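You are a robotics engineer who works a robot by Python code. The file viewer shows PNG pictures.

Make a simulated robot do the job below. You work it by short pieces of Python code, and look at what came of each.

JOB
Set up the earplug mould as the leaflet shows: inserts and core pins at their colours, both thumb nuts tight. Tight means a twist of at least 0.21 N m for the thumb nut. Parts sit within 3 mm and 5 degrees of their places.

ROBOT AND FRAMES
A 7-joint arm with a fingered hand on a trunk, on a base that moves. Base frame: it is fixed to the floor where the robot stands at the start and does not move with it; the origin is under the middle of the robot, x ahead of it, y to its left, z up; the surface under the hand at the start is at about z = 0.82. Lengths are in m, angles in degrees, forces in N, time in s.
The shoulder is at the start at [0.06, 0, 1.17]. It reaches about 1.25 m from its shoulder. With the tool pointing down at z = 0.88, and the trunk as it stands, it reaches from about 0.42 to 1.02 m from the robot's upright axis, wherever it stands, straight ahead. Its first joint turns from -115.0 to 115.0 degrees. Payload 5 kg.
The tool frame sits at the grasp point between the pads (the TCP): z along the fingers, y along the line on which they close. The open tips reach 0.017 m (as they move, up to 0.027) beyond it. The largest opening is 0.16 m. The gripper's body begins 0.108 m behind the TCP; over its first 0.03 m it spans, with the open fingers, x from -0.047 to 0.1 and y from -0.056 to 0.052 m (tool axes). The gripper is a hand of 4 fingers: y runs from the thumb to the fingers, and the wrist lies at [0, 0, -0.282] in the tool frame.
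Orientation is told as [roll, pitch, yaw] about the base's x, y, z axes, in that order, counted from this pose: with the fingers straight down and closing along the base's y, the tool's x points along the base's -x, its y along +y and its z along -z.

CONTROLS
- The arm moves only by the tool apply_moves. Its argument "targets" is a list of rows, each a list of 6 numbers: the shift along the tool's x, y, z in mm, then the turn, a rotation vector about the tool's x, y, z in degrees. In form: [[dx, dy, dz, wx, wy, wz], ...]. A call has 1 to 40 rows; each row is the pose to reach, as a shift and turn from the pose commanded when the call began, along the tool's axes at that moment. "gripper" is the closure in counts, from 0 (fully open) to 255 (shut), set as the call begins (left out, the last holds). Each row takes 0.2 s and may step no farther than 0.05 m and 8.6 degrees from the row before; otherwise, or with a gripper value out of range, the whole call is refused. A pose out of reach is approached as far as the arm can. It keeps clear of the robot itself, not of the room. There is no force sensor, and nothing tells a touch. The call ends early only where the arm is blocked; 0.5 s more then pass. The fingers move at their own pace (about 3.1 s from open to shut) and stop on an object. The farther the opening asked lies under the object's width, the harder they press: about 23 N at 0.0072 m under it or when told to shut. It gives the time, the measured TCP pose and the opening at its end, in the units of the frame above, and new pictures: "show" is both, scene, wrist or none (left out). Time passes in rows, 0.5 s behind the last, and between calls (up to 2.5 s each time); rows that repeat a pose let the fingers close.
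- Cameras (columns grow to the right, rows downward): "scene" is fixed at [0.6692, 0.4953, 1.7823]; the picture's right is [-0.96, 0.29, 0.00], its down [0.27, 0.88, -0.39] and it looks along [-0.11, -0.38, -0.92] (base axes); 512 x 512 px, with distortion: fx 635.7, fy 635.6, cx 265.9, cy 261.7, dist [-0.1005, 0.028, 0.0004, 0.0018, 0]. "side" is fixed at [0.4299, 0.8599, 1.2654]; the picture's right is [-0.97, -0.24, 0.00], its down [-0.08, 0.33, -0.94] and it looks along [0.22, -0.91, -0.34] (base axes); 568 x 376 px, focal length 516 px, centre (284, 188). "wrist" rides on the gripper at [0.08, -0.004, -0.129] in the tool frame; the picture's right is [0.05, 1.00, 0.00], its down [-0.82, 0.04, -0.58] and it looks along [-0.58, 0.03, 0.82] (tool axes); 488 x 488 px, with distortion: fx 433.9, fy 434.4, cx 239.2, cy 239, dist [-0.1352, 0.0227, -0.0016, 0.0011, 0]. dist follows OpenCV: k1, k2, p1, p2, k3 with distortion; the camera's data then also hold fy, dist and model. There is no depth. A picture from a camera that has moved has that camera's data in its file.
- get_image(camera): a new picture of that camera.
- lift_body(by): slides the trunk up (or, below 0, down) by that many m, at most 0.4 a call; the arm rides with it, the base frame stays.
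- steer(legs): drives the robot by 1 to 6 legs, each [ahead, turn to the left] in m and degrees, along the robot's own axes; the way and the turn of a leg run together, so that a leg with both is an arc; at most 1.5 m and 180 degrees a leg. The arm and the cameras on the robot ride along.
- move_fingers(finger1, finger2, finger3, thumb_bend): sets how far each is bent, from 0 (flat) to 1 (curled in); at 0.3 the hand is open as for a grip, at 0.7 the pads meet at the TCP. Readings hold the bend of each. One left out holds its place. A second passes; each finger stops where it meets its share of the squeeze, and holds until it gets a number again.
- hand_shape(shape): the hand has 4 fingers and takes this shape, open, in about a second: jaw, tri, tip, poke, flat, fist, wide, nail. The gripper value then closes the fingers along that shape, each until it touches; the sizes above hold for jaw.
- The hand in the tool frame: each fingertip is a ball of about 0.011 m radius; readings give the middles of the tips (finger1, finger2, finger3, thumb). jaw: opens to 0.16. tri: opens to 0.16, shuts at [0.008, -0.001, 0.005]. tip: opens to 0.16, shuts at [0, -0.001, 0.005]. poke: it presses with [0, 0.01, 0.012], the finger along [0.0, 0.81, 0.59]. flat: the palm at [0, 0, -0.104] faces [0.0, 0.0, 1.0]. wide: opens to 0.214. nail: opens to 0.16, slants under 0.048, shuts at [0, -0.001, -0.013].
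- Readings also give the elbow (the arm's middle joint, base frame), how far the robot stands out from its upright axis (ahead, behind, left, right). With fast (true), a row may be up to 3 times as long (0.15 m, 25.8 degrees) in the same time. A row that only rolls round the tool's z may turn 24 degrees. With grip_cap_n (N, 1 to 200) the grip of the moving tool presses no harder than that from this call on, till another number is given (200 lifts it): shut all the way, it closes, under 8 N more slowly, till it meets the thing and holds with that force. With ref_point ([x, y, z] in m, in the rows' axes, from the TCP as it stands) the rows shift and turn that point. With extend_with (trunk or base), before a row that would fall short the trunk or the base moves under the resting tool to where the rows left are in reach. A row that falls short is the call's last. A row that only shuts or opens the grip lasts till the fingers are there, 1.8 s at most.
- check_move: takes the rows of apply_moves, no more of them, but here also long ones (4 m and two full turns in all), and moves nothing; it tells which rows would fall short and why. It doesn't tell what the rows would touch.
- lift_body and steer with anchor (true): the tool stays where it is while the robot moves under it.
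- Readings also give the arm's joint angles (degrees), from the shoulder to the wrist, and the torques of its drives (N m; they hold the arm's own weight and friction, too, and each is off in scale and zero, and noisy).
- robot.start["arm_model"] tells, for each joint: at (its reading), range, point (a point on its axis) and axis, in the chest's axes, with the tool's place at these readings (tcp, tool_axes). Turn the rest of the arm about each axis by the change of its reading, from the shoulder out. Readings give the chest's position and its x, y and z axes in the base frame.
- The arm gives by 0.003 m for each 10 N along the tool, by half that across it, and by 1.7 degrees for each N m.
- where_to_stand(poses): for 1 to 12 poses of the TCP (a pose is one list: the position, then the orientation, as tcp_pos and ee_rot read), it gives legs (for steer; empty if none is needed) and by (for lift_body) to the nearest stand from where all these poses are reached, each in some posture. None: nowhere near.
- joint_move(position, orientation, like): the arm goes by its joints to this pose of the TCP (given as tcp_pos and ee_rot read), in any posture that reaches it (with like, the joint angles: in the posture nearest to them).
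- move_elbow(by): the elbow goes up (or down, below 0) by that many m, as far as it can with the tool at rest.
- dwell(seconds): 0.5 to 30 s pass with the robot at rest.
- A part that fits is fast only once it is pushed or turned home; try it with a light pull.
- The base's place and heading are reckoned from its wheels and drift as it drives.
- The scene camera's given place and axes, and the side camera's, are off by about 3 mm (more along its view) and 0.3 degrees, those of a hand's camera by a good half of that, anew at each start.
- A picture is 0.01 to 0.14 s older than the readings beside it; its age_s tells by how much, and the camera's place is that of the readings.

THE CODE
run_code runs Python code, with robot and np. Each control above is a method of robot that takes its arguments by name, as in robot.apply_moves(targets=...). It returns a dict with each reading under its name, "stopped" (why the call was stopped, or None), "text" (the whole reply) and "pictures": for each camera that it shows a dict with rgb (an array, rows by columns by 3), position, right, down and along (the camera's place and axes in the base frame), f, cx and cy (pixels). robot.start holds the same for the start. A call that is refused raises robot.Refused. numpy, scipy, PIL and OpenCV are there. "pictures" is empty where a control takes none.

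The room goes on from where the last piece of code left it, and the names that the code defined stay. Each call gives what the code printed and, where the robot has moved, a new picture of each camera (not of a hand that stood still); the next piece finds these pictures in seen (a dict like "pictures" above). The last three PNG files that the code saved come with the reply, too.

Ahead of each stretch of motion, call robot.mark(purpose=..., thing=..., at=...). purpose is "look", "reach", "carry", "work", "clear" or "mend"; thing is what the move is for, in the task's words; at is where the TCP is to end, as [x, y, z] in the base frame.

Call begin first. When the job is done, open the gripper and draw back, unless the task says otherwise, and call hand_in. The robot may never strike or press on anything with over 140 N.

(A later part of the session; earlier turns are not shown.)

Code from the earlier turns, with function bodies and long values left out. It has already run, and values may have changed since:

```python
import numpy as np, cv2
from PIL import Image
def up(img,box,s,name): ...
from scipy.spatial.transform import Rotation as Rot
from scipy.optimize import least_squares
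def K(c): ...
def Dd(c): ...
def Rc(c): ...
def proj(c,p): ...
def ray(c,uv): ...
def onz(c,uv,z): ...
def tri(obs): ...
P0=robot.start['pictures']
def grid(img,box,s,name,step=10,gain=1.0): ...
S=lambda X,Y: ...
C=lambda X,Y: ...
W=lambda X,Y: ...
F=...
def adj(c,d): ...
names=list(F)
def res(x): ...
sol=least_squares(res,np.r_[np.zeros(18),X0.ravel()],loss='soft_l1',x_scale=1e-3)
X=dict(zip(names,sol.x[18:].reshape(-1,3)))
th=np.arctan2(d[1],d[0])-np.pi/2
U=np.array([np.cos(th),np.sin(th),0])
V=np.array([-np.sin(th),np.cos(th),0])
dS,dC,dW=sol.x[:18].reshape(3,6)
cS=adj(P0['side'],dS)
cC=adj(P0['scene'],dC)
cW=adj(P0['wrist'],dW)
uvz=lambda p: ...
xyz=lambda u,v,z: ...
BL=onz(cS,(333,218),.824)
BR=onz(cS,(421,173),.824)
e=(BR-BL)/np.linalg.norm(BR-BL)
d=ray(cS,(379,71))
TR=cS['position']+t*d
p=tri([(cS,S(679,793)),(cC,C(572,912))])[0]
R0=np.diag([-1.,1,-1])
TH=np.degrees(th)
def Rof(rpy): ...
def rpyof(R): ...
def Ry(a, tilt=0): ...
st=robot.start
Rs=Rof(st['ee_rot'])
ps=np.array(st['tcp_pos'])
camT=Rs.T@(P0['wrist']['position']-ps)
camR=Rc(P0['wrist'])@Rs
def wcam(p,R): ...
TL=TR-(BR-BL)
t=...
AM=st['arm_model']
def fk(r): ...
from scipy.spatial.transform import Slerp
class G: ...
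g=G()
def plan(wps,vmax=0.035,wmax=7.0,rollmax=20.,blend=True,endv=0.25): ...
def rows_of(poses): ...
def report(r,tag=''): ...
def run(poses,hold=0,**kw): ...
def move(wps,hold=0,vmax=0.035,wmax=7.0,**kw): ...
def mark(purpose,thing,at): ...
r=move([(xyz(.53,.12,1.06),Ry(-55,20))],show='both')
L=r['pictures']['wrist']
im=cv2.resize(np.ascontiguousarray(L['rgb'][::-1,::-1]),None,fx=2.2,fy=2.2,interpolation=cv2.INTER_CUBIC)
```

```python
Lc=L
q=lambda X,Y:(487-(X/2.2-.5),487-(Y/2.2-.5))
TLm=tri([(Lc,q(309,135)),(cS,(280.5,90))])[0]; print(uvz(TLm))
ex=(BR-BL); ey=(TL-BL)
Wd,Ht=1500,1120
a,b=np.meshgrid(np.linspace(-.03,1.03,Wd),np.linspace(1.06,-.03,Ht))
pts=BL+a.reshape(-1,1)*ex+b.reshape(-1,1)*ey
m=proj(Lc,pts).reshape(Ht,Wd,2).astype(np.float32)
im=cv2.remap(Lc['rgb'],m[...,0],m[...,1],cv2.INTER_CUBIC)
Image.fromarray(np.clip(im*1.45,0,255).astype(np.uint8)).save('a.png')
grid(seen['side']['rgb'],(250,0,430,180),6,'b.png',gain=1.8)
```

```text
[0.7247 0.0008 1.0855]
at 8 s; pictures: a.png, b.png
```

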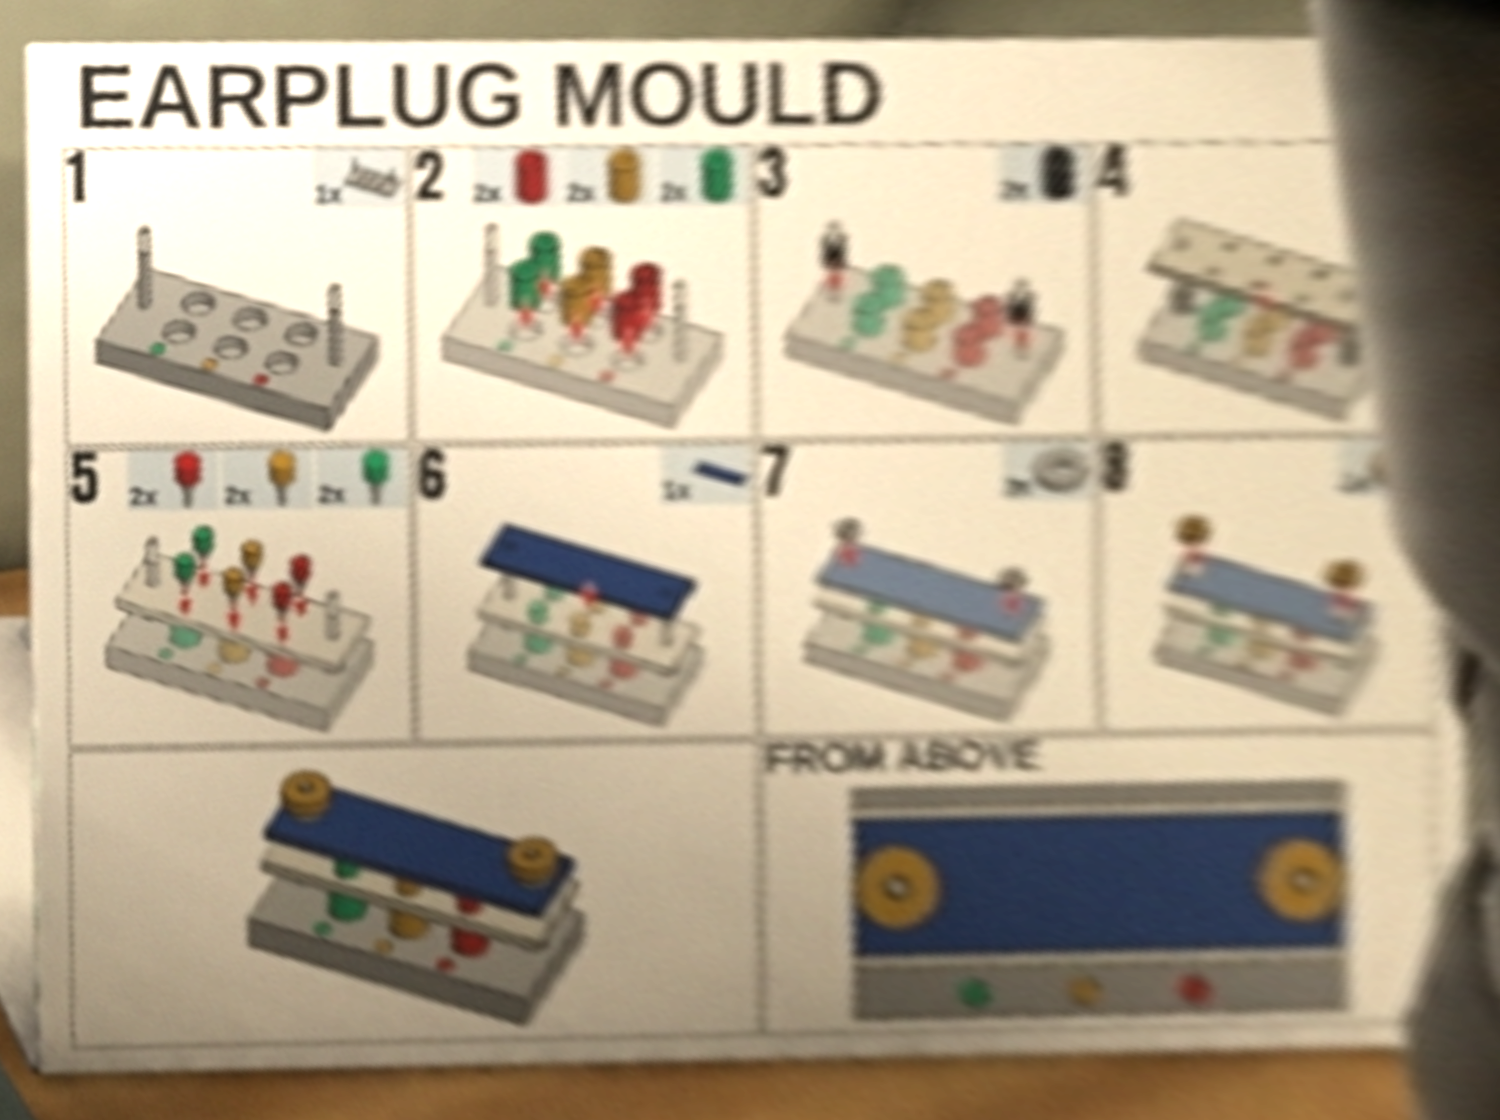

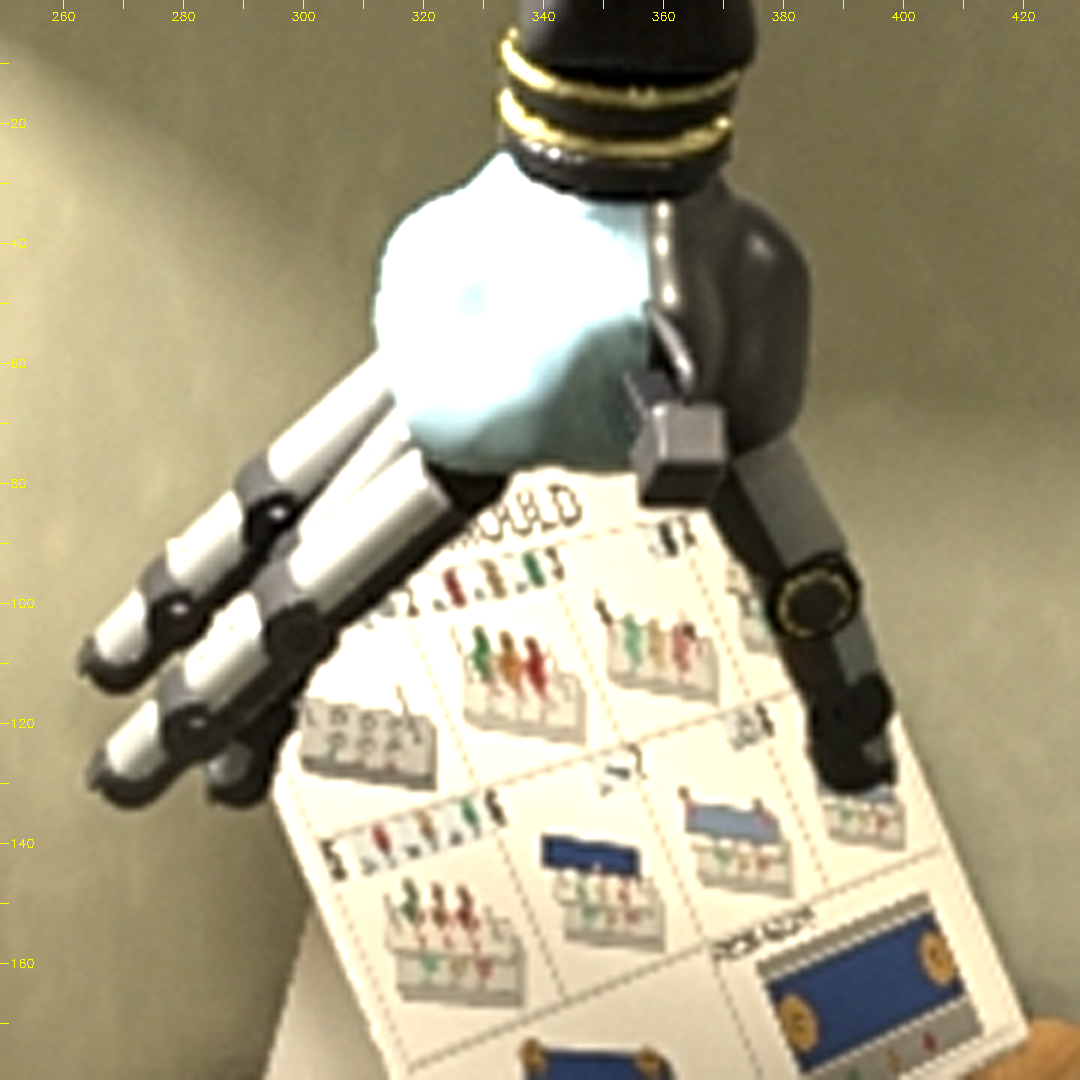

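```python
sideA=seen['side']; rA=g.last; sceneA=seen['scene']
r=move([(xyz(.5397,.0937,.895),Ry(-23))],gripper=194,hold=3,show='both'); print(r['text'])
Image.fromarray(cv2.resize(r['pictures']['wrist']['rgb'],None,fx=2.2,fy=2.2,interpolation=cv2.INTER_CUBIC)).save('a.png')
sd=robot.get_image(camera='side'); print(sd.keys())
grid(sd['pictures']['side']['rgb'],(250,90,430,270),6,'b.png',gain=1.8)
```

```text
t 10.7 uvz [0.5396 0.0936 0.8953] err mm [-0.1 -0.1  0.3] rot err [ 0.06  0.08 -0.22] w 0.0436 stopped None
time_s: 10.7
tcp_pos: [0.5438, -0.0652, 0.8953]
ee_rot: [0.0, 0.1, -39.9]
grip_width: 0.0436
shape: tip
bend: [0.01, 0.6, 0.01, 0.58]
fingertips: [[0.0301, 0.1249, -0.0159], [0.0002, 0.0301, 0.0056], [-0.0298, 0.1246, -0.0148], [-0.0001, -0.0382, 0.0039]]
joint angles: [29.0, 4.6, 22.5, 119.0, -2.1, 56.8, -55.6]
joint torques: [0.13, -21.06, -1.35, -14.63, -0.15, -0.45, -0.14]
elbow: [0.1347, -0.0228, 1.3943]
joints allow a turn about the tool's z of: [230.0, -20.0]
trunk travel left (down, up): [-0.255, 0.735]
robot x, y, heading: [-0.0019, -0.0027, 0.1]
stands out: [0.666, 0.31, 0.35, 0.35]
chest position: [-0.0005, -0.0006, 0.8992]
chest axes: [[1.0, 0.0, 0.0], [0.0, 1.0, -0.0001], [0.0, 0.0001, 1.0]]
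dict_keys(['stopped', 'text', 'taken', 'pictures'])
at 11 s; pictures: scene, wrist, side, a.png, b.png
```

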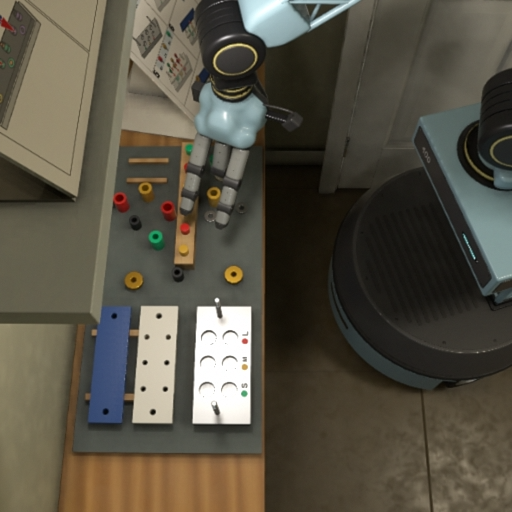

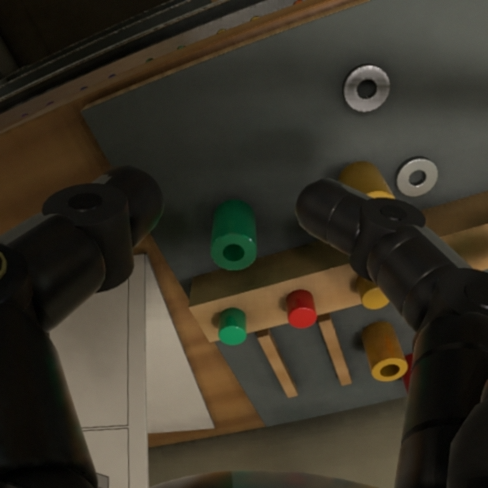

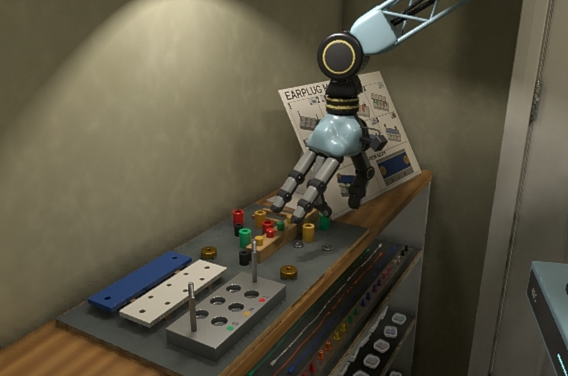

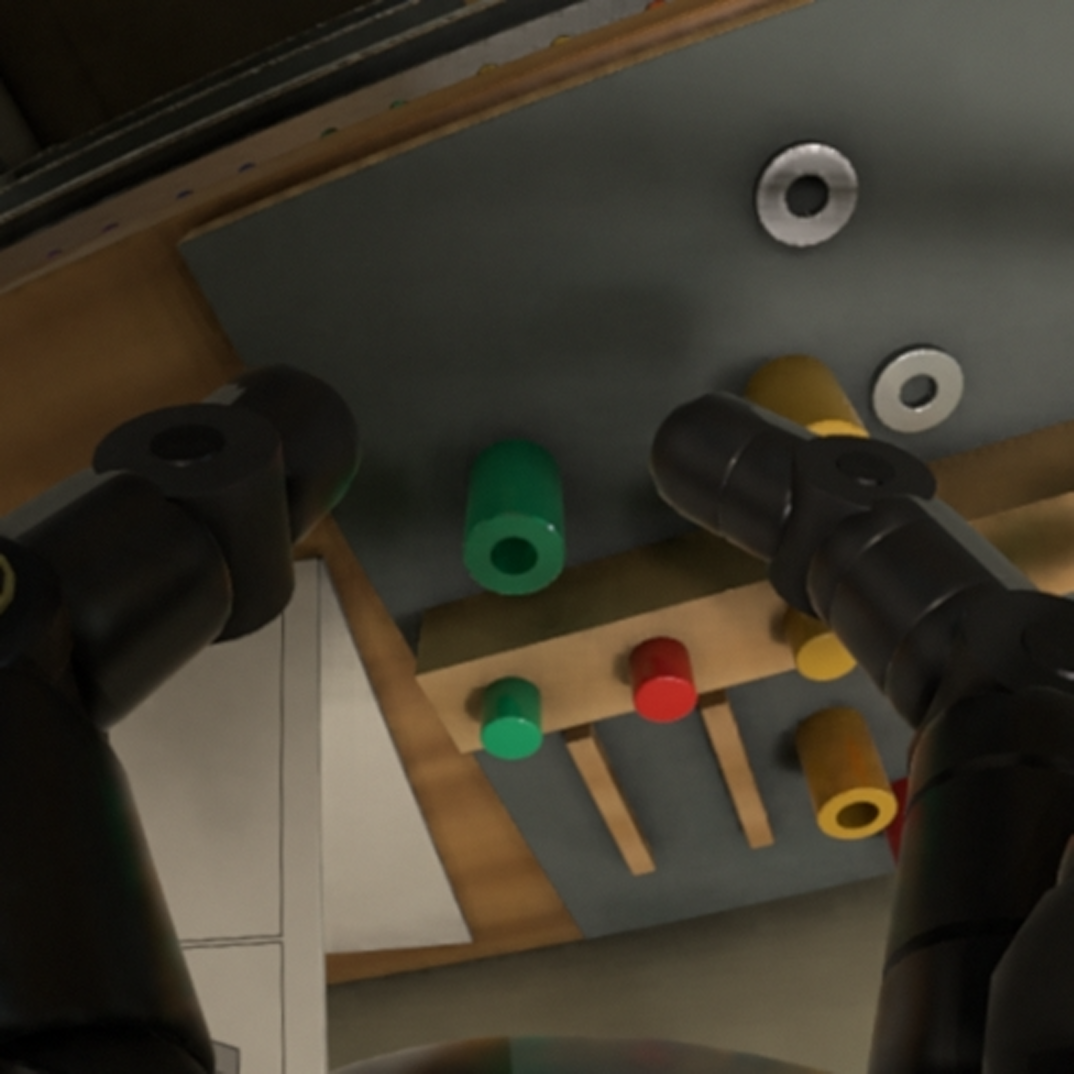

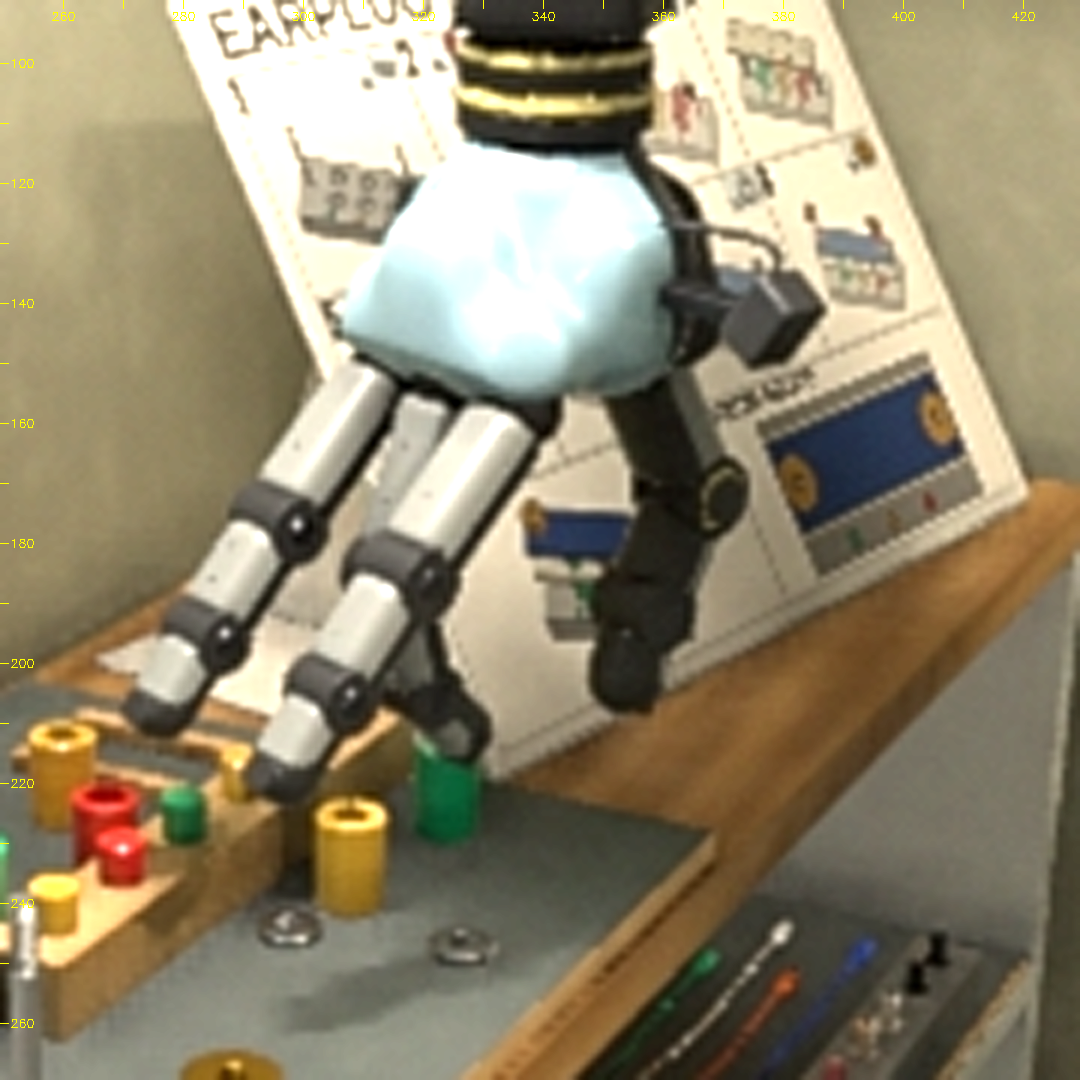

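```python
def fix(c,name):
    if name=='side': return adj(c,dS)
    if name=='scene': return adj(c,dC)
    return c
sS,sC,sW=fix(seen['side'],'side'),fix(seen['scene'],'scene'),seen['wrist']
pM=np.array(g.last['tcp_pos']); RM=Rof(g.last['ee_rot'])
def onx(c,uv,x):
    o=RM.T@(c['position']-pM); d=RM.T@ray(c,uv); return o+d*(x-o[0])/d[0]
w2=lambda X,Y:(X/2.2-.5,Y/2.2-.5)
print('f2 DIP',onx(sW,w2(865,467),.012),'PIP',onx(sW,w2(1075,640),.013),'tip',onx(sW,w2(715,455),0),onx(sW,w2(651,455),0))
print('th IP',onx(sW,w2(188,442),.015),'MCP',onx(sW,w2(-20,580),.016),'tip',onx(sW,w2(283,443),0),onx(sW,w2(359,443),0))
s6=lambda X,Y:(250+X/6-.5,90+Y/6-.5)
print('f1',[onx(sS,s6(*p),.042) for p in ((530,410),(430,580),(348,697))],onx(sS,s6(280,770),.03))
print('thumb MCP',onx(sS,s6(722,497),.016))
p,e=tri([(sS,s6(351,811)),(sC,(213.5,192.5))]); print('yel2',uvz(p),e)
def diffimg(a,b): return np.clip(np.abs(a.astype(int)-b.astype(int))*3,0,255).astype(np.uint8)
grid(sC['rgb'],(100,130,280,310),5,'a.png')
grid(diffimg(sC['rgb'],sceneA['rgb']),(60,130,280,460),3,'b.png')
```

```text
f2 DIP [ 0.012   0.0495 -0.0147] PIP [ 0.013   0.0632 -0.0514] tip [0.     0.0335 0.007 ] [0.     0.0228 0.006 ]
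th IP [ 0.015  -0.0423 -0.0211] MCP [ 0.016  -0.0556 -0.0523] tip [ 0.     -0.0366  0.0047] [ 0.     -0.0244  0.0057]
f1 [array([ 0.042 ,  0.0463, -0.1078]), array([ 0.042 ,  0.0834, -0.0633]), array([ 0.042 ,  0.1135, -0.0343])] [ 0.03    0.1288 -0.0114]
thumb MCP [ 0.016  -0.0631 -0.0523]
yel2 [0.5805 0.1444 0.8588] [array([ 0., -0.]), array([-0.,  0.])]
at 11 s; pictures: a.png, b.png
```

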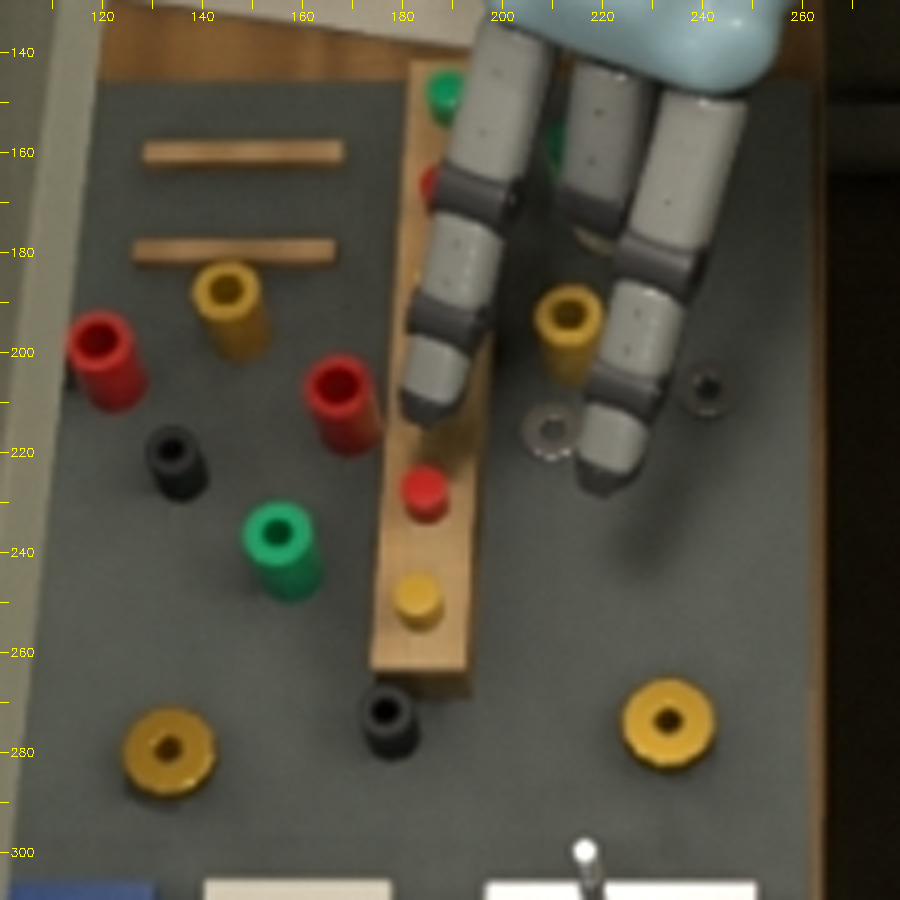

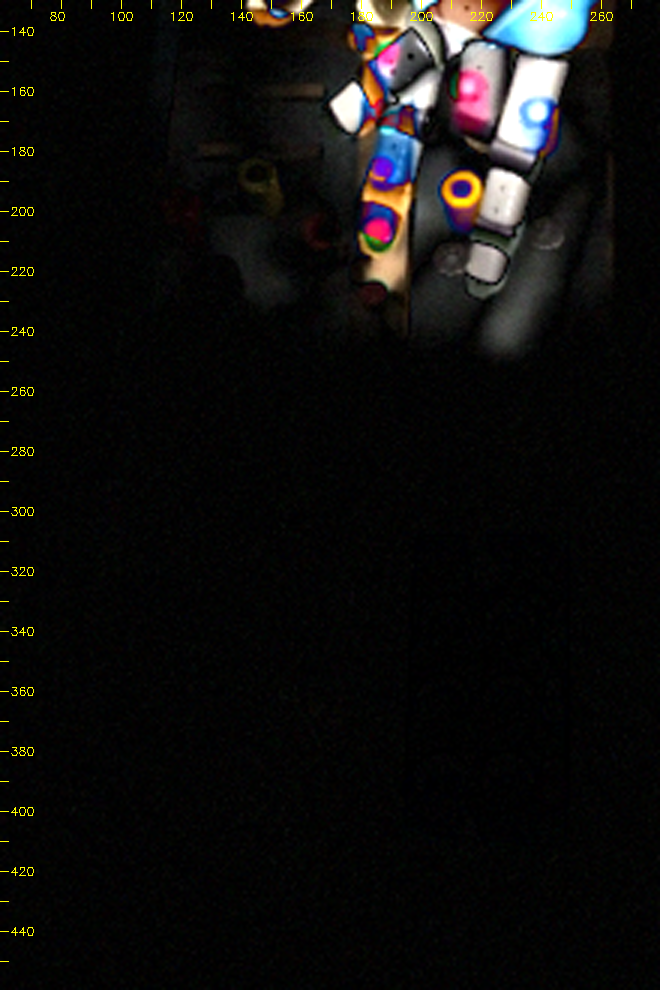

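```python
from scipy.ndimage import map_coordinates, gaussian_filter
_cache={}
def prep(c):
    k=id(c['rgb'])
    if k not in _cache:
        if len(_cache)>40: _cache.clear()
        a=(c['rgb'].astype(float)/255)
        a=np.stack([gaussian_filter(a[...,i],0.5) for i in range(3)],-1); _cache[k]=(a,c['rgb'])
    return _cache[k][0]
def samp(c,uv):
    a=prep(c); return np.stack([map_coordinates(a[...,i],[uv[...,1],uv[...,0]],order=3,prefilter=False,mode='nearest') for i in range(3)],-1)
def circ(p,r,ang,ax=None):
    if ax is None: e1,e2=U,V
    else:
        e1=U-(U@ax)*ax; e1/=np.linalg.norm(e1); e2=np.cross(ax,e1)
    return np.array(p)+r*(np.cos(ang)[:,None]*e1+np.sin(ang)[:,None]*e2)
def edges(c,pts,nrm,w,pol=None):
    s=np.arange(-w-.5,w+.51,.25); prof=samp(c,pts[:,None,:]+s[None,:,None]*nrm[:,None,:])
    d=(prof[:,4:]-prof[:,:-4]); sm=s[2:-2]
    gm=np.linalg.norm(d,axis=2) if pol is None else np.maximum(d@np.array(pol,float),0)
    i=np.clip((gm*np.exp(-.5*(sm/(1.5*w))**2)).argmax(1),1,len(sm)-2); k=np.arange(len(pts))
    a,b,cc=gm[k,i-1],gm[k,i],gm[k,i+1]; off=np.clip(0.5*(a-cc)/np.minimum(a-2*b+cc,-1e-9),-1,1)*.25
    H,Wd_=c['rgb'].shape[:2]; ok=(pts[:,0]>3)&(pts[:,0]<Wd_-4)&(pts[:,1]>3)&(pts[:,1]<H-4)
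    return sm[i]+off,b*ok
def fitc(c,p,r,w=3.,fitr=True,arc=None,pol=None,n=72,it=4,ax=None,thr=0.015):
    """fits a level circle at the height of p; gives centre, radius, rms px, share of good edge points"""
    p=np.array(p,float); ang=np.linspace(0,2*np.pi,n,endpoint=False) if arc is None else np.radians(np.concatenate([np.arange(a,b,4.) for a,b in arc]))
    for k in range(it):
        q=proj(c,circ(p,r,ang,ax)); t=proj(c,circ(p,r,ang+.01,ax))-q; nr=np.stack([t[:,1],-t[:,0]],1); nr/=np.linalg.norm(nr,axis=1)[:,None]
        nr*=np.sign(((q-proj(c,p))*nr).sum(1))[:,None]
        o,s=edges(c,q,nr,max(1.25,w*0.6**k),pol); e=q+o[:,None]*nr; ok=s>thr
        if ok.sum()<8: return p,r,9.,0.
        wt=np.sqrt(np.minimum(s/np.median(s[ok]),1))*ok
        f=lambda x:((proj(c,circ(p+np.r_[x[:2],0]*1e-3,r+(x[2]*1e-3 if fitr else 0),ang,ax))-e)*nr).sum(1)*wt
        so=least_squares(f,np.zeros(3),loss='cauchy',f_scale=max(.25,w*.3*.5**k))
        p=p+np.r_[so.x[:2],0]*1e-3; r=r+(so.x[2]*1e-3 if fitr else 0)
    rs=np.abs(so.fun[ok]); return p,r,float(np.median(rs)),float((rs<.5).sum()/len(ang))
def show(c,circs,name,box=None,s=2.2,gain=1.3,pts=()):
    H,Wd_=c['rgb'].shape[:2]; x0,y0,x1,y1=box if box else (0,0,Wd_,H)
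    x0=max(0,int(x0));y0=max(0,int(y0));x1=min(Wd_,int(x1));y1=min(H,int(y1))
    im=cv2.resize(np.ascontiguousarray(c['rgb'][y0:y1,x0:x1]),None,fx=s,fy=s,interpolation=cv2.INTER_CUBIC); im=np.clip(im*float(gain),0,255).astype(np.uint8)
    for cc in circs:
        q=(proj(c,circ(cc[0],cc[1],np.linspace(0,2*np.pi,40,endpoint=False),cc[3] if len(cc)>3 else None))-[x0,y0]+.5)*s
        for a in q:
            if np.abs(a).max()<5000: cv2.circle(im,(int(a[0]),int(a[1])),1,cc[2] if len(cc)>2 else (0,255,255),-1)
    for p in pts:
        a=(proj(c,p)-[x0,y0]+.5)*s; cv2.drawMarker(im,(int(a[0]),int(a[1])),(255,0,255),0,9,1)
    if name: Image.fromarray(im).save(name)
    return im
X['yel2']=xyz(.5805,.1444,.8585)
RAD={'grn':.004,'yel':.005,'red':.006,'sp':.0035,'wash':.004,'nut':.0035,'pin':.0065,'dot':.005,'p':.011,'w':.003,'b':.004}
def kind(n):
    for k in ('grn','yel','red','sp','wash','nut','pin','dot','stud','p','w','b'):
        if n.startswith(k): return k
out=[]
for n in ('grn2','yel1','washB','washF','pin6','pin5'):
    p,rr,e,sh=fitc(sW,X[n],RAD[kind(n)],w=7); print(n,np.round(uvz(p-X[n])*1e3,2),round(rr*1e3,2),round(e,2),round(sh,2)); out.append((p,rr))
    if kind(n)!='pin':
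        p,rr,e,sh=fitc(sW,p,.01 if kind(n)!='wash' else .009,w=4); print('   outer',np.round(uvz(p-X[n])*1e3,2),round(rr*1e3,2),round(e,2),round(sh,2)); out.append((p,rr))
show(sW,out,'a.png',(180,50,460,400),3.2,1.6)
out=[]
for n in names:
    if kind(n)=='stud' or n in('yel2','pSf'): continue
    p,rr,e,sh=fitc(cW,X[n],RAD[kind(n)],w=2); out.append((p,rr)); print(n,np.round(uvz(p-X[n])*1e3,2),round(rr*1e3,2),round(e,2),round(sh,2))
show(cW,out,'b.png',(0,0,488,320),3,1.2)
```

```text
grn2 [2.37 0.82 0.  ] 5.09 0.05 1.0
   outer [2.22 1.02 0.  ] 11.07 0.22 0.89
yel1 [3.44 1.56 0.  ] 5.95 0.04 1.0
   outer [2.84 1.67 0.  ] 11.14 0.1 0.97
washB [2.51 1.72 0.  ] 4.4 0.08 1.0
   outer [2.61 1.71 0.  ] 10.58 0.09 0.99
washF [2.26 1.4  0.  ] 4.51 0.08 1.0
   outer [2.23 1.44 0.  ] 10.4 0.07 1.0
pin6 [ 3.7  -0.06  0.  ] 7.43 0.11 0.9
pin5 [3.99 0.24 0.  ] 7.48 0.1 0.89
dotR [0.18 0.07 0.  ] 4.67 0.04 1.0
dotY [0.25 0.26 0.  ] 4.86 0.04 1.0
dotG [-8.29  9.76  0.  ] 18.73 0.23 0.31
pLb [0.21 0.23 0.  ] 11.8 0.11 0.81
pLf [0.2  0.21 0.  ] 11.72 0.07 1.0
pMb [-0.01  0.52  0.  ] 11.46 0.12 1.0
pMf [0.22 0.85 0.  ] 11.53 0.12 0.97
pSb [0.38 0.42 0.  ] 11.42 0.13 0.97
wR [0.59 0.45 0.  ] 4.38 0.04 1.0
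wLb [0.28 0.16 0.  ] 3.73 0.02 1.0
wLf [0.49 0.51 0.  ] 3.7 0.03 1.0
wMb [0.26 0.45 0.  ] 3.78 0.03 1.0
wMf [0.24 0.47 0.  ] 3.71 0.02 1.0
wSb [0.38 0.51 0.  ] 3.81 0.03 1.0
wSf [0.4  0.24 0.  ] 3.72 0.03 1.0
wL [0.49 0.41 0.  ] 4.39 0.03 1.0
bR [0.37 0.38 0.  ] 4.26 0.05 1.0
bL [ 0.17 -0.09  0.  ] 4.21 0.11 1.0
nutB [0.16 0.23 0.  ] 3.81 0.09 1.0
nutF [0.11 0.2  0.  ] 4.34 0.06 1.0
washB [0.21 0.07 0.  ] 4.33 0.07 1.0
washF [ 0.13 -0.06  0.  ] 4.31 0.04 1.0
red1 [ 1.22 -0.15  0.  ] 6.76 0.02 1.0
yel1 [1.   0.29 0.  ] 5.86 0.04 1.0
red2 [0.76 0.02 0.  ] 6.85 0.03 1.0
grn1 [0.8  0.22 0.  ] 4.82 0.03 1.0
grn2 [ 0.05 -0.37  0.  ] 4.99 0.04 1.0
sp1 [1.43 0.01 0.  ] 4.33 0.04 1.0
sp2 [0.92 0.72 0.  ] 4.41 0.03 1.0
pin1 [0.61 0.43 0.  ] 7.06 0.19 0.83
pin2 [0.92 0.01 0.  ] 7.36 0.16 0.79
pin3 [ 1.15 -0.35  0.  ] 7.23 0.08 0.88
pin4 [ 0.85 -0.05  0.  ] 7.21 0.06 0.83
pin5 [ 1.05 -0.87  0.  ] 7.32 0.08 0.9
pin6 [ 0.73 -0.9   0.  ] 7.19 0.13 1.0
at 11 s; pictures: a.png, b.png
```

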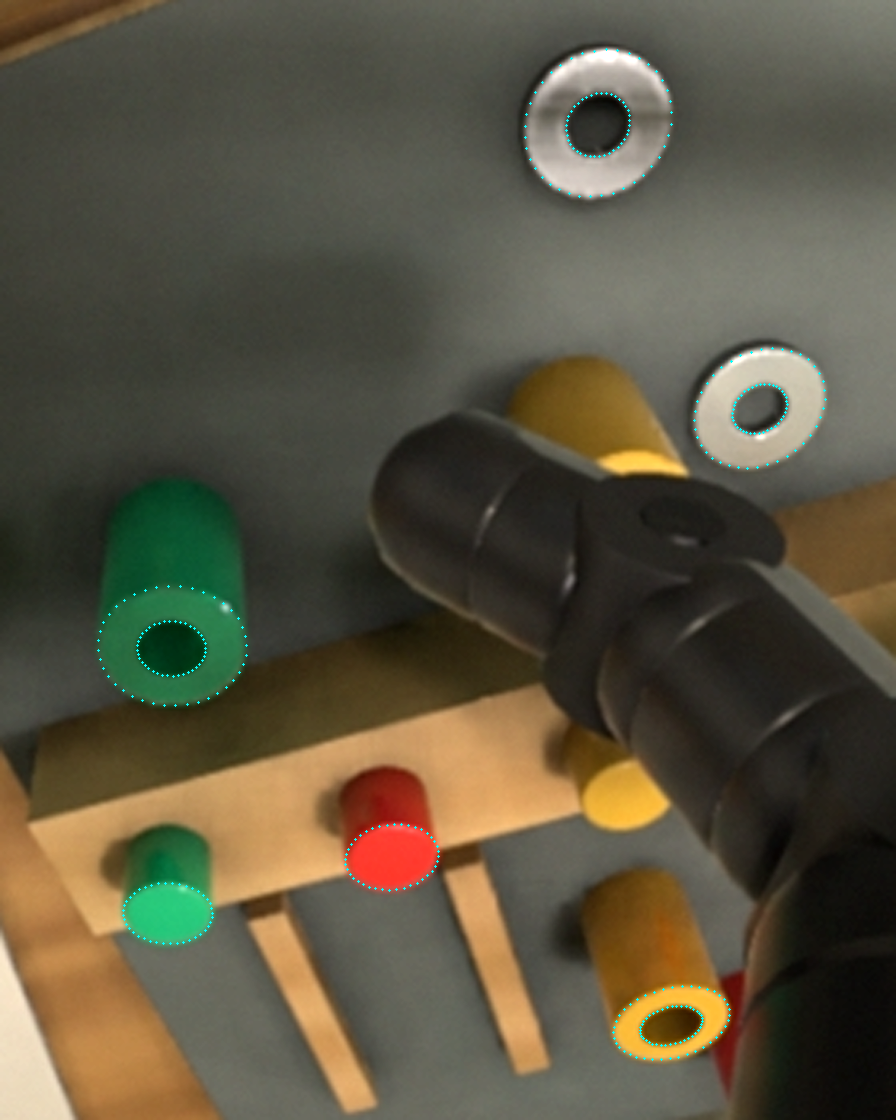

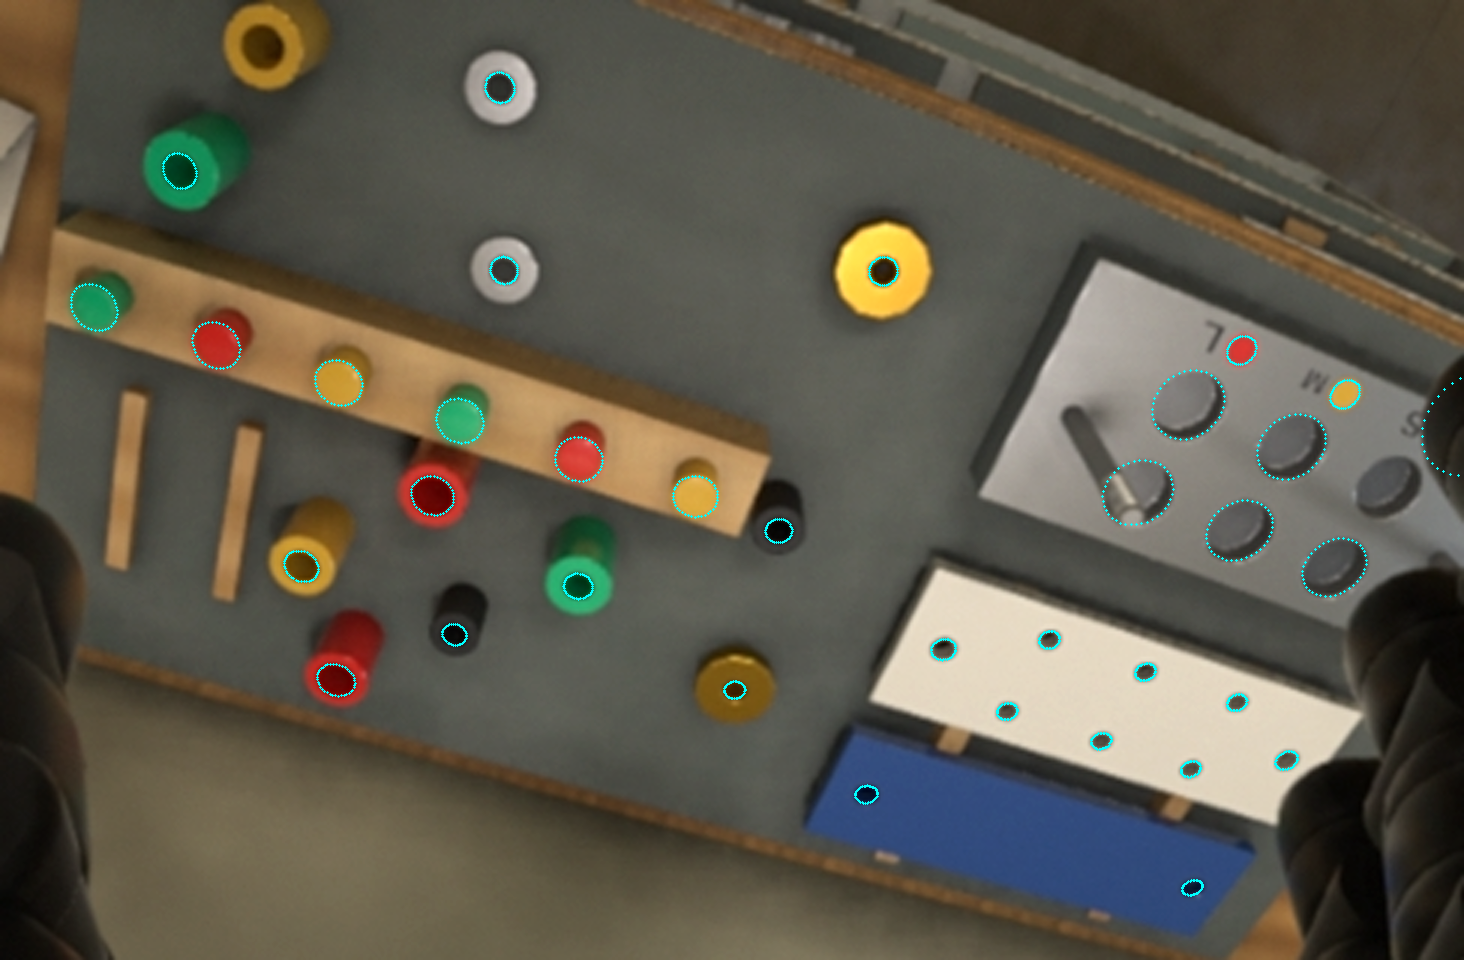

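```python
for rr in (st,rA,g.last):
    c=rr['pictures']['wrist']; R=Rof(rr['ee_rot']); print(R.T@(c['position']-np.array(rr['tcp_pos'])),Rot.from_matrix(Rc(c)@R@camR.T).as_rotvec(degrees=True))
c=seen['wrist']; print(c['position'],g.last['pictures']['wrist']['position'],c['age_s'])
RAD.update({'grn':.005,'yel':.006,'red':.007,'sp':.00435,'wash':.0044,'nut':.0042,'pin':.0074,'dot':.0048,'p':.0116,'w':.00375,'b':.0043})
def rad(n): return .00438 if n in('wR','wL') else RAD[kind(n)]
IM={}; OB=[]
def addimg(key,c,typ,guess,ns,w=2.5,sig=.15,minsh=.75,cmd=None):
    IM[key]=(c,typ,cmd); out=[]
    for n in ns:
        q=proj(guess,X[n]); H,Wd_=c['rgb'].shape[:2]
        if not(5<q[0]<Wd_-5 and 5<q[1]<H-5): continue
        p,rr,e,sh=fitc(guess,X[n],rad(n),w=w)
        if sh>=minsh and abs(rr-rad(n))<.0008 and np.linalg.norm(proj(guess,p)-q)<2*w:
            OB.append((key,n,proj(guess,p),sig*(2 if kind(n) in('pin','p','nut') else 1))); out.append((p,rr))
        else: print(key,'skip',n,round(rr*1e3,1),round(sh,2))
    return out
ns=[n for n in names if kind(n)!='stud' and n!='yel2']
o0=addimg('w0',P0['wrist'],'wrist',cW,[n for n in ns if n!='dotG'],w=2,cmd=(np.array([0.5716,0.062,1.1112]),Rof([0,0,0])))
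oC=addimg('c0',P0['scene'],'scene',cC,[n for n in ns if n not in('grn2','washF')],w=1.5,sig=.2)
oA=addimg('cA',sceneA,'scene',adj(sceneA,dC),['grn2','washF','washB'],w=1.5,sig=.2)
oS=addimg('s0',P0['side'],'side',cS,[n for n in ns if kind(n) in('dot','w','b','grn','yel','red') and n!='wMf'],w=1.5,sig=.25)
oL=addimg('wL',L,'wrist',L,['grn2','yel1','red1','red2','sp1','pin6','pin5','pin4'],w=4,cmd=(xyz(.53,.12,1.06),Ry(-55,20)))
gs=dict(sW); gs['position']=sW['position']-xyz(.0025,.0013,0)
o1=addimg('w1',sW,'wrist',gs,['grn2','yel1','washB','washF','pin6','pin5'],w=4,cmd=(g.p.copy(),g.R.copy()))
for n in names:
    if kind(n)=='stud':
        for key,uv in zip(('s0','c0','w0'),F[n]):
            if uv is not None: OB.append((key,n,np.array(uv),.6))
show(L,oL,'a.png',(200,0,488,140),4,1.5); show(cC,oC,'b.png',(85,135,265,430),4,1.); show(cS,oS,'c.png',(90,195,350,345),5,1.3)
```

```text
[ 0.0796 -0.0043 -0.1278] [0. 0. 0.]
[ 0.0798 -0.0026 -0.1289] [-0.0907 -0.0619  0.1499]
[ 0.0786 -0.0012 -0.127 ] [-0.0099 -0.0426  0.1399]
[ 0.4829 -0.0158  1.0224] [ 0.4829 -0.0158  1.0224] 0.111
c0 skip pLb 12.5 0.81
c0 skip pLf 12.5 0.68
c0 skip pMb 12.5 0.69
c0 skip pMf 12.5 0.65
c0 skip pSb 12.5 0.76
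c0 skip pSf 12.8 0.67
s0 skip red1 6.2 0.94
s0 skip yel1 5.0 1.0
s0 skip red2 6.0 0.92
wL skip sp1 2.9 0.49
wL skip pin5 11.0 0.51
at 11 s; pictures: a.png, b.png, c.png
```

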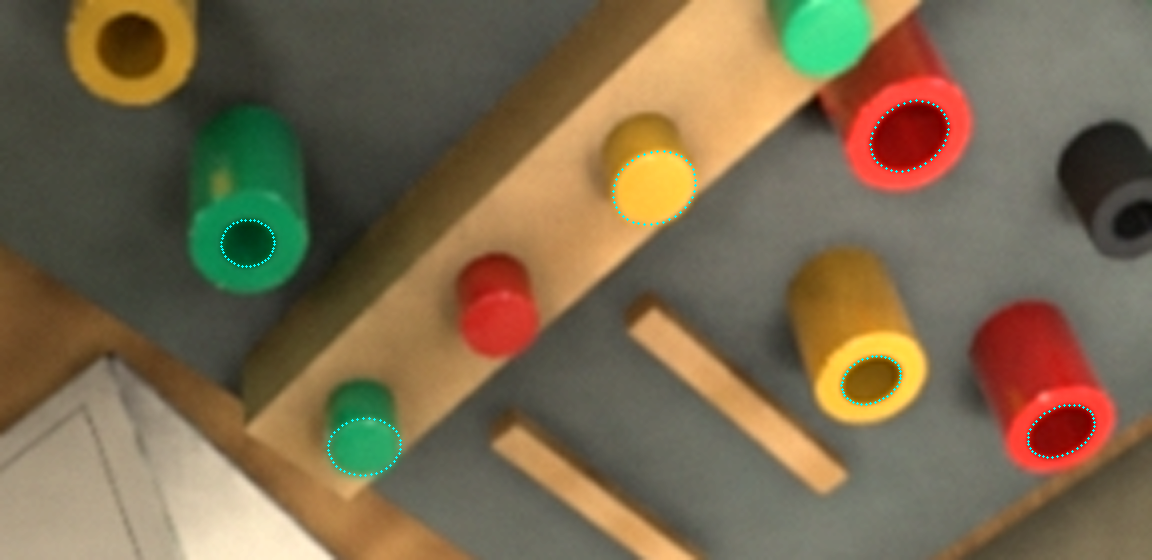

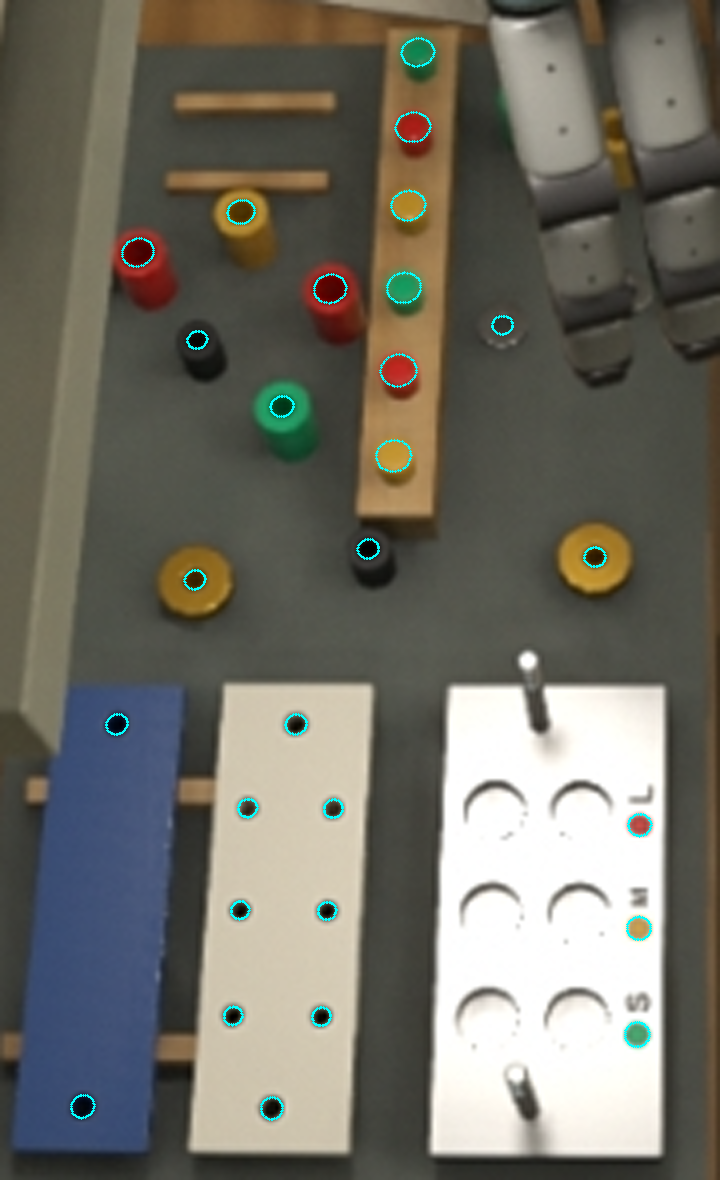

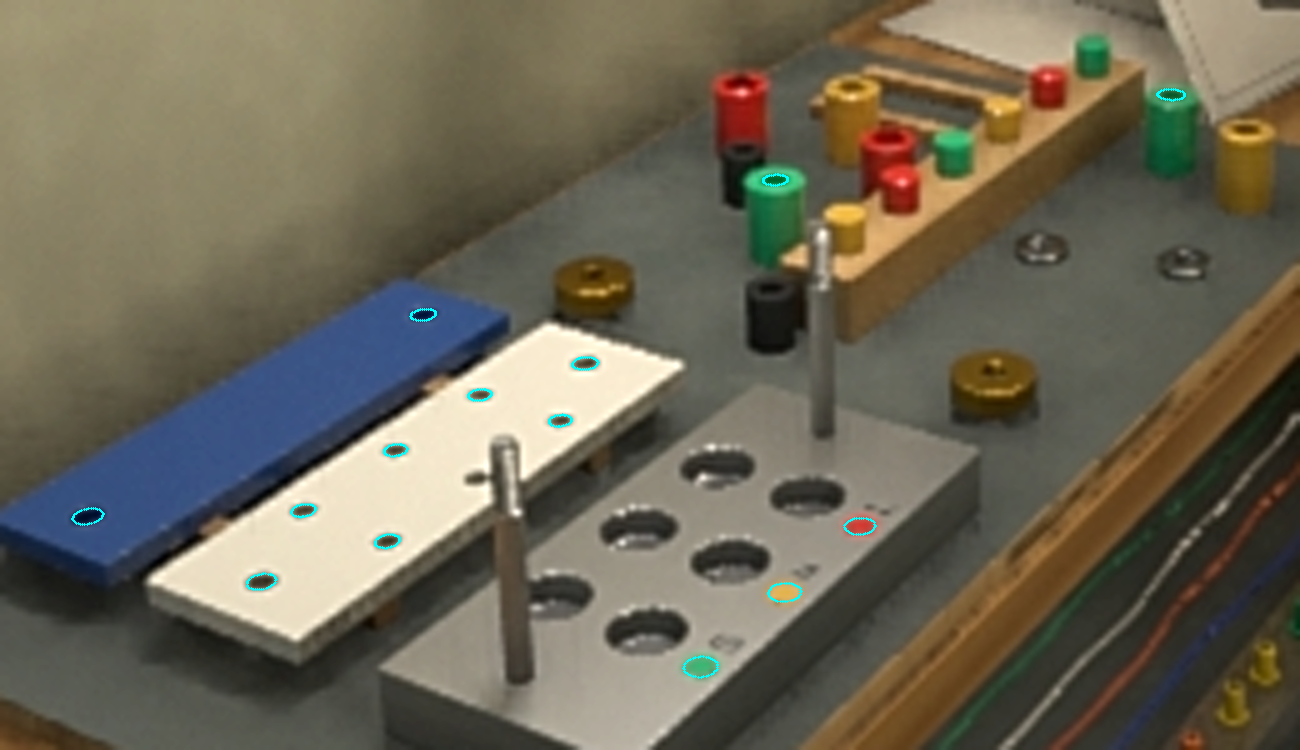

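```python
def tcp_prior(r,cmd):
    p=(np.array(r['tcp_pos'])+cmd[0])/2; R=Rot.from_matrix([Rof(r['ee_rot']),cmd[1]]).mean().as_matrix(); return p,R
TP={'w0':tcp_prior(st,IM['w0'][2]),'wL':tcp_prior(rA,IM['wL'][2]),'w1':tcp_prior(g.last,IM['w1'][2])}
mT0=np.array([.08,-.004,-.129]); mR0=camR.copy()
g.mT=mT0.copy(); g.mR=mR0.copy()
def wc(c,p,R,mT=None,mR=None):
    mT=g.mT if mT is None else mT; mR=g.mR if mR is None else mR
    c2=dict(c); c2['position']=p+R@mT; c2['right'],c2['down'],c2['along']=mR@R.T; return c2
RV=lambda v:Rot.from_rotvec(v).as_matrix()
GROUPS=[['red1','red2','yel1','yel2','grn1','grn2'],['sp1','sp2'],['washB','washF'],['nutB','nutF'],['pin%d'%i for i in range(1,7)],
 ['wR','wL','wLb','wLf','wMb','wMf','wSb','wSf'],['bR','bL'],['dotR','dotY','dotG','pLb','pLf','pMb','pMf','pSb','pSf','studRbase','studLbase'],['studRtop','studLtop']]
def bundle(verbose=True):
    global dS,dC,cS,cC
    nm=sorted({o[1] for o in OB}); ix={n:i for i,n in enumerate(nm)}; wk=[k for k in IM if IM[k][1]=='wrist']
    by={k:[o for o in OB if o[0]==k] for k in IM}; by={k:(np.array([ix[o[1]] for o in v]),np.array([o[2] for o in v]),np.array([o[3] for o in v])) for k,v in by.items() if v}
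    n0=18+6*len(wk); Xi=np.array([X[n] for n in nm])
    def cams(x):
        mT=mT0+x[12:15]; mR=mR0@RV(x[15:18]).T; cs={}
        for k,(c,typ,_) in IM.items():
            if typ=='side': cs[k]=adj(c,x[:6])
            elif typ=='scene': cs[k]=adj(c,x[6:12])
            else:
                j=18+6*wk.index(k); cs[k]=wc(c,TP[k][0]+x[j:j+3],RV(x[j+3:j+6])@TP[k][1],mT,mR)
        return cs,mT,mR
    def res(x):
        x=x*1e-3; cs,_,_=cams(x); Xs=Xi+x[n0:].reshape(-1,3); r=[]
        for k,(i,uv,sg) in by.items(): r.append(((proj(cs[k],Xs[i])-uv)/sg[:,None]).ravel())
        for j,s,a in ((0,.003,.3),(6,.003,.3),(12,.002,.25)): r+= [x[j:j+3]/s,x[j+3:j+6]/np.radians(a)]
        for j in range(18,n0,6): r+=[x[j:j+3]/.0006,x[j+3:j+6]/np.radians(.1)]
        for G_ in GROUPS:
            z=np.array([Xs[ix[n],2] for n in G_ if n in ix])
            if len(z)>1: r.append((z-z.mean())/.00007)
        for a,b in (('studRtop','studRbase'),('studLtop','studLbase')): r.append((Xs[ix[a],:2]-Xs[ix[b],:2])/.0001)
        r.append(x[n0:]/.02)
        return np.concatenate(r)
    so=least_squares(res,np.zeros(n0+Xi.size),loss='soft_l1',f_scale=2.)
    x=so.x*1e-3; cs,g.mT,g.mR=cams(x); dS,dC=x[:6],x[6:12]; cS=adj(P0['side'],dS); cC=adj(P0['scene'],dC)
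    for n,p in zip(nm,Xi+x[n0:].reshape(-1,3)): X[n]=p
    sd=np.sqrt(np.diag(np.linalg.inv(so.jac.T@so.jac)))
    if verbose:
        print('rms',np.sqrt(np.mean(so.fun**2))); print('side',so.x[:6],'\nscene',so.x[6:12],'\nmount',so.x[12:18],'sd',sd[12:18])
        for k in wk: j=18+6*wk.index(k); print(k,so.x[j:j+6])
        for k,(i,uv,sg) in by.items(): print(k,len(i),'rms px',np.sqrt(np.mean((proj(cs[k],np.array([X[nm[a]] for a in i]))-uv)**2)).round(3),end='; ')
        print()
    g.cs=cs; return nm
nm=bundle()
for n in nm: print(n,uvz(X[n]))
```

```text
rms 0.2773271824265231
side [ 1.0415 -0.2615 -0.1837  2.5637  0.9611 -3.0209] 
scene [-0.8878 -0.1898  1.2891 -1.8689  7.2064  1.5186] 
mount [ 0.8597 -0.2915  0.0906  2.5646  1.2588 -2.5476] sd [0.8369 0.8547 1.3452 1.7062 2.0357 2.5129]
w0 [-0.0873  0.0466  0.2273  0.3783 -0.2265  0.5302]
wL [-0.2031  0.2389 -0.4162  0.2819  1.1929  0.1998]
w1 [ 0.3604 -0.2371  0.0408 -0.0936 -0.2922 -0.6541]
w0 37 rms px 0.101; c0 32 rms px 0.171; cA 3 rms px 0.115; s0 18 rms px 0.178; wL 6 rms px 0.065; w1 6 rms px 0.085; 
bL [0.7286 0.5021 0.8481]
bR [0.7287 0.3541 0.8481]
dotG [0.5247 0.4745 0.8506]
dotR [0.5246 0.3945 0.8506]
dotY [0.5245 0.4345 0.8507]
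grn1 [0.6712 0.2232 0.8606]
grn2 [0.5784 0.0758 0.8606]
nutB [0.7043 0.2912 0.8422]
nutF [0.5443 0.281  0.8422]
pLb [0.5798 0.3878 0.8506]
pLf [0.5468 0.3878 0.8506]
pMb [0.5796 0.428  0.8506]
pMf [0.5468 0.428  0.8506]
pSb [0.5798 0.468  0.8506]
pSf [0.5468 0.4681 0.8506]
pin1 [0.6237 0.2484 0.8681]
pin2 [0.6238 0.2103 0.8681]
pin3 [0.6237 0.1723 0.8681]
pin4 [0.6238 0.1343 0.8681]
pin5 [0.6239 0.0962 0.8681]
pin6 [0.6238 0.0582 0.8681]
red1 [0.7366 0.1525 0.8606]
red2 [0.655  0.1694 0.8606]
sp1 [0.7104 0.188  0.8506]
sp2 [0.6341 0.2811 0.8505]
studLbase [0.564  0.5027 0.8506]
studLtop [0.564  0.5026 0.9215]
studRbase [0.5633 0.3543 0.8506]
studRtop [0.5633 0.3543 0.9215]
wL [0.6586 0.5018 0.8483]
wLb [0.6752 0.3876 0.8483]
wLf [0.6421 0.3877 0.8483]
wMb [0.6752 0.4276 0.8483]
wMf [0.6422 0.4277 0.8483]
wR [0.6588 0.3537 0.8483]
wSb [0.6751 0.4678 0.8483]
wSf [0.6421 0.4678 0.8483]
washB [0.5861 0.1711 0.8321]
washF [0.5338 0.1554 0.8321]
yel1 [0.695  0.1331 0.8606]
at 11 s; pictures: none, as the robot has not moved
```

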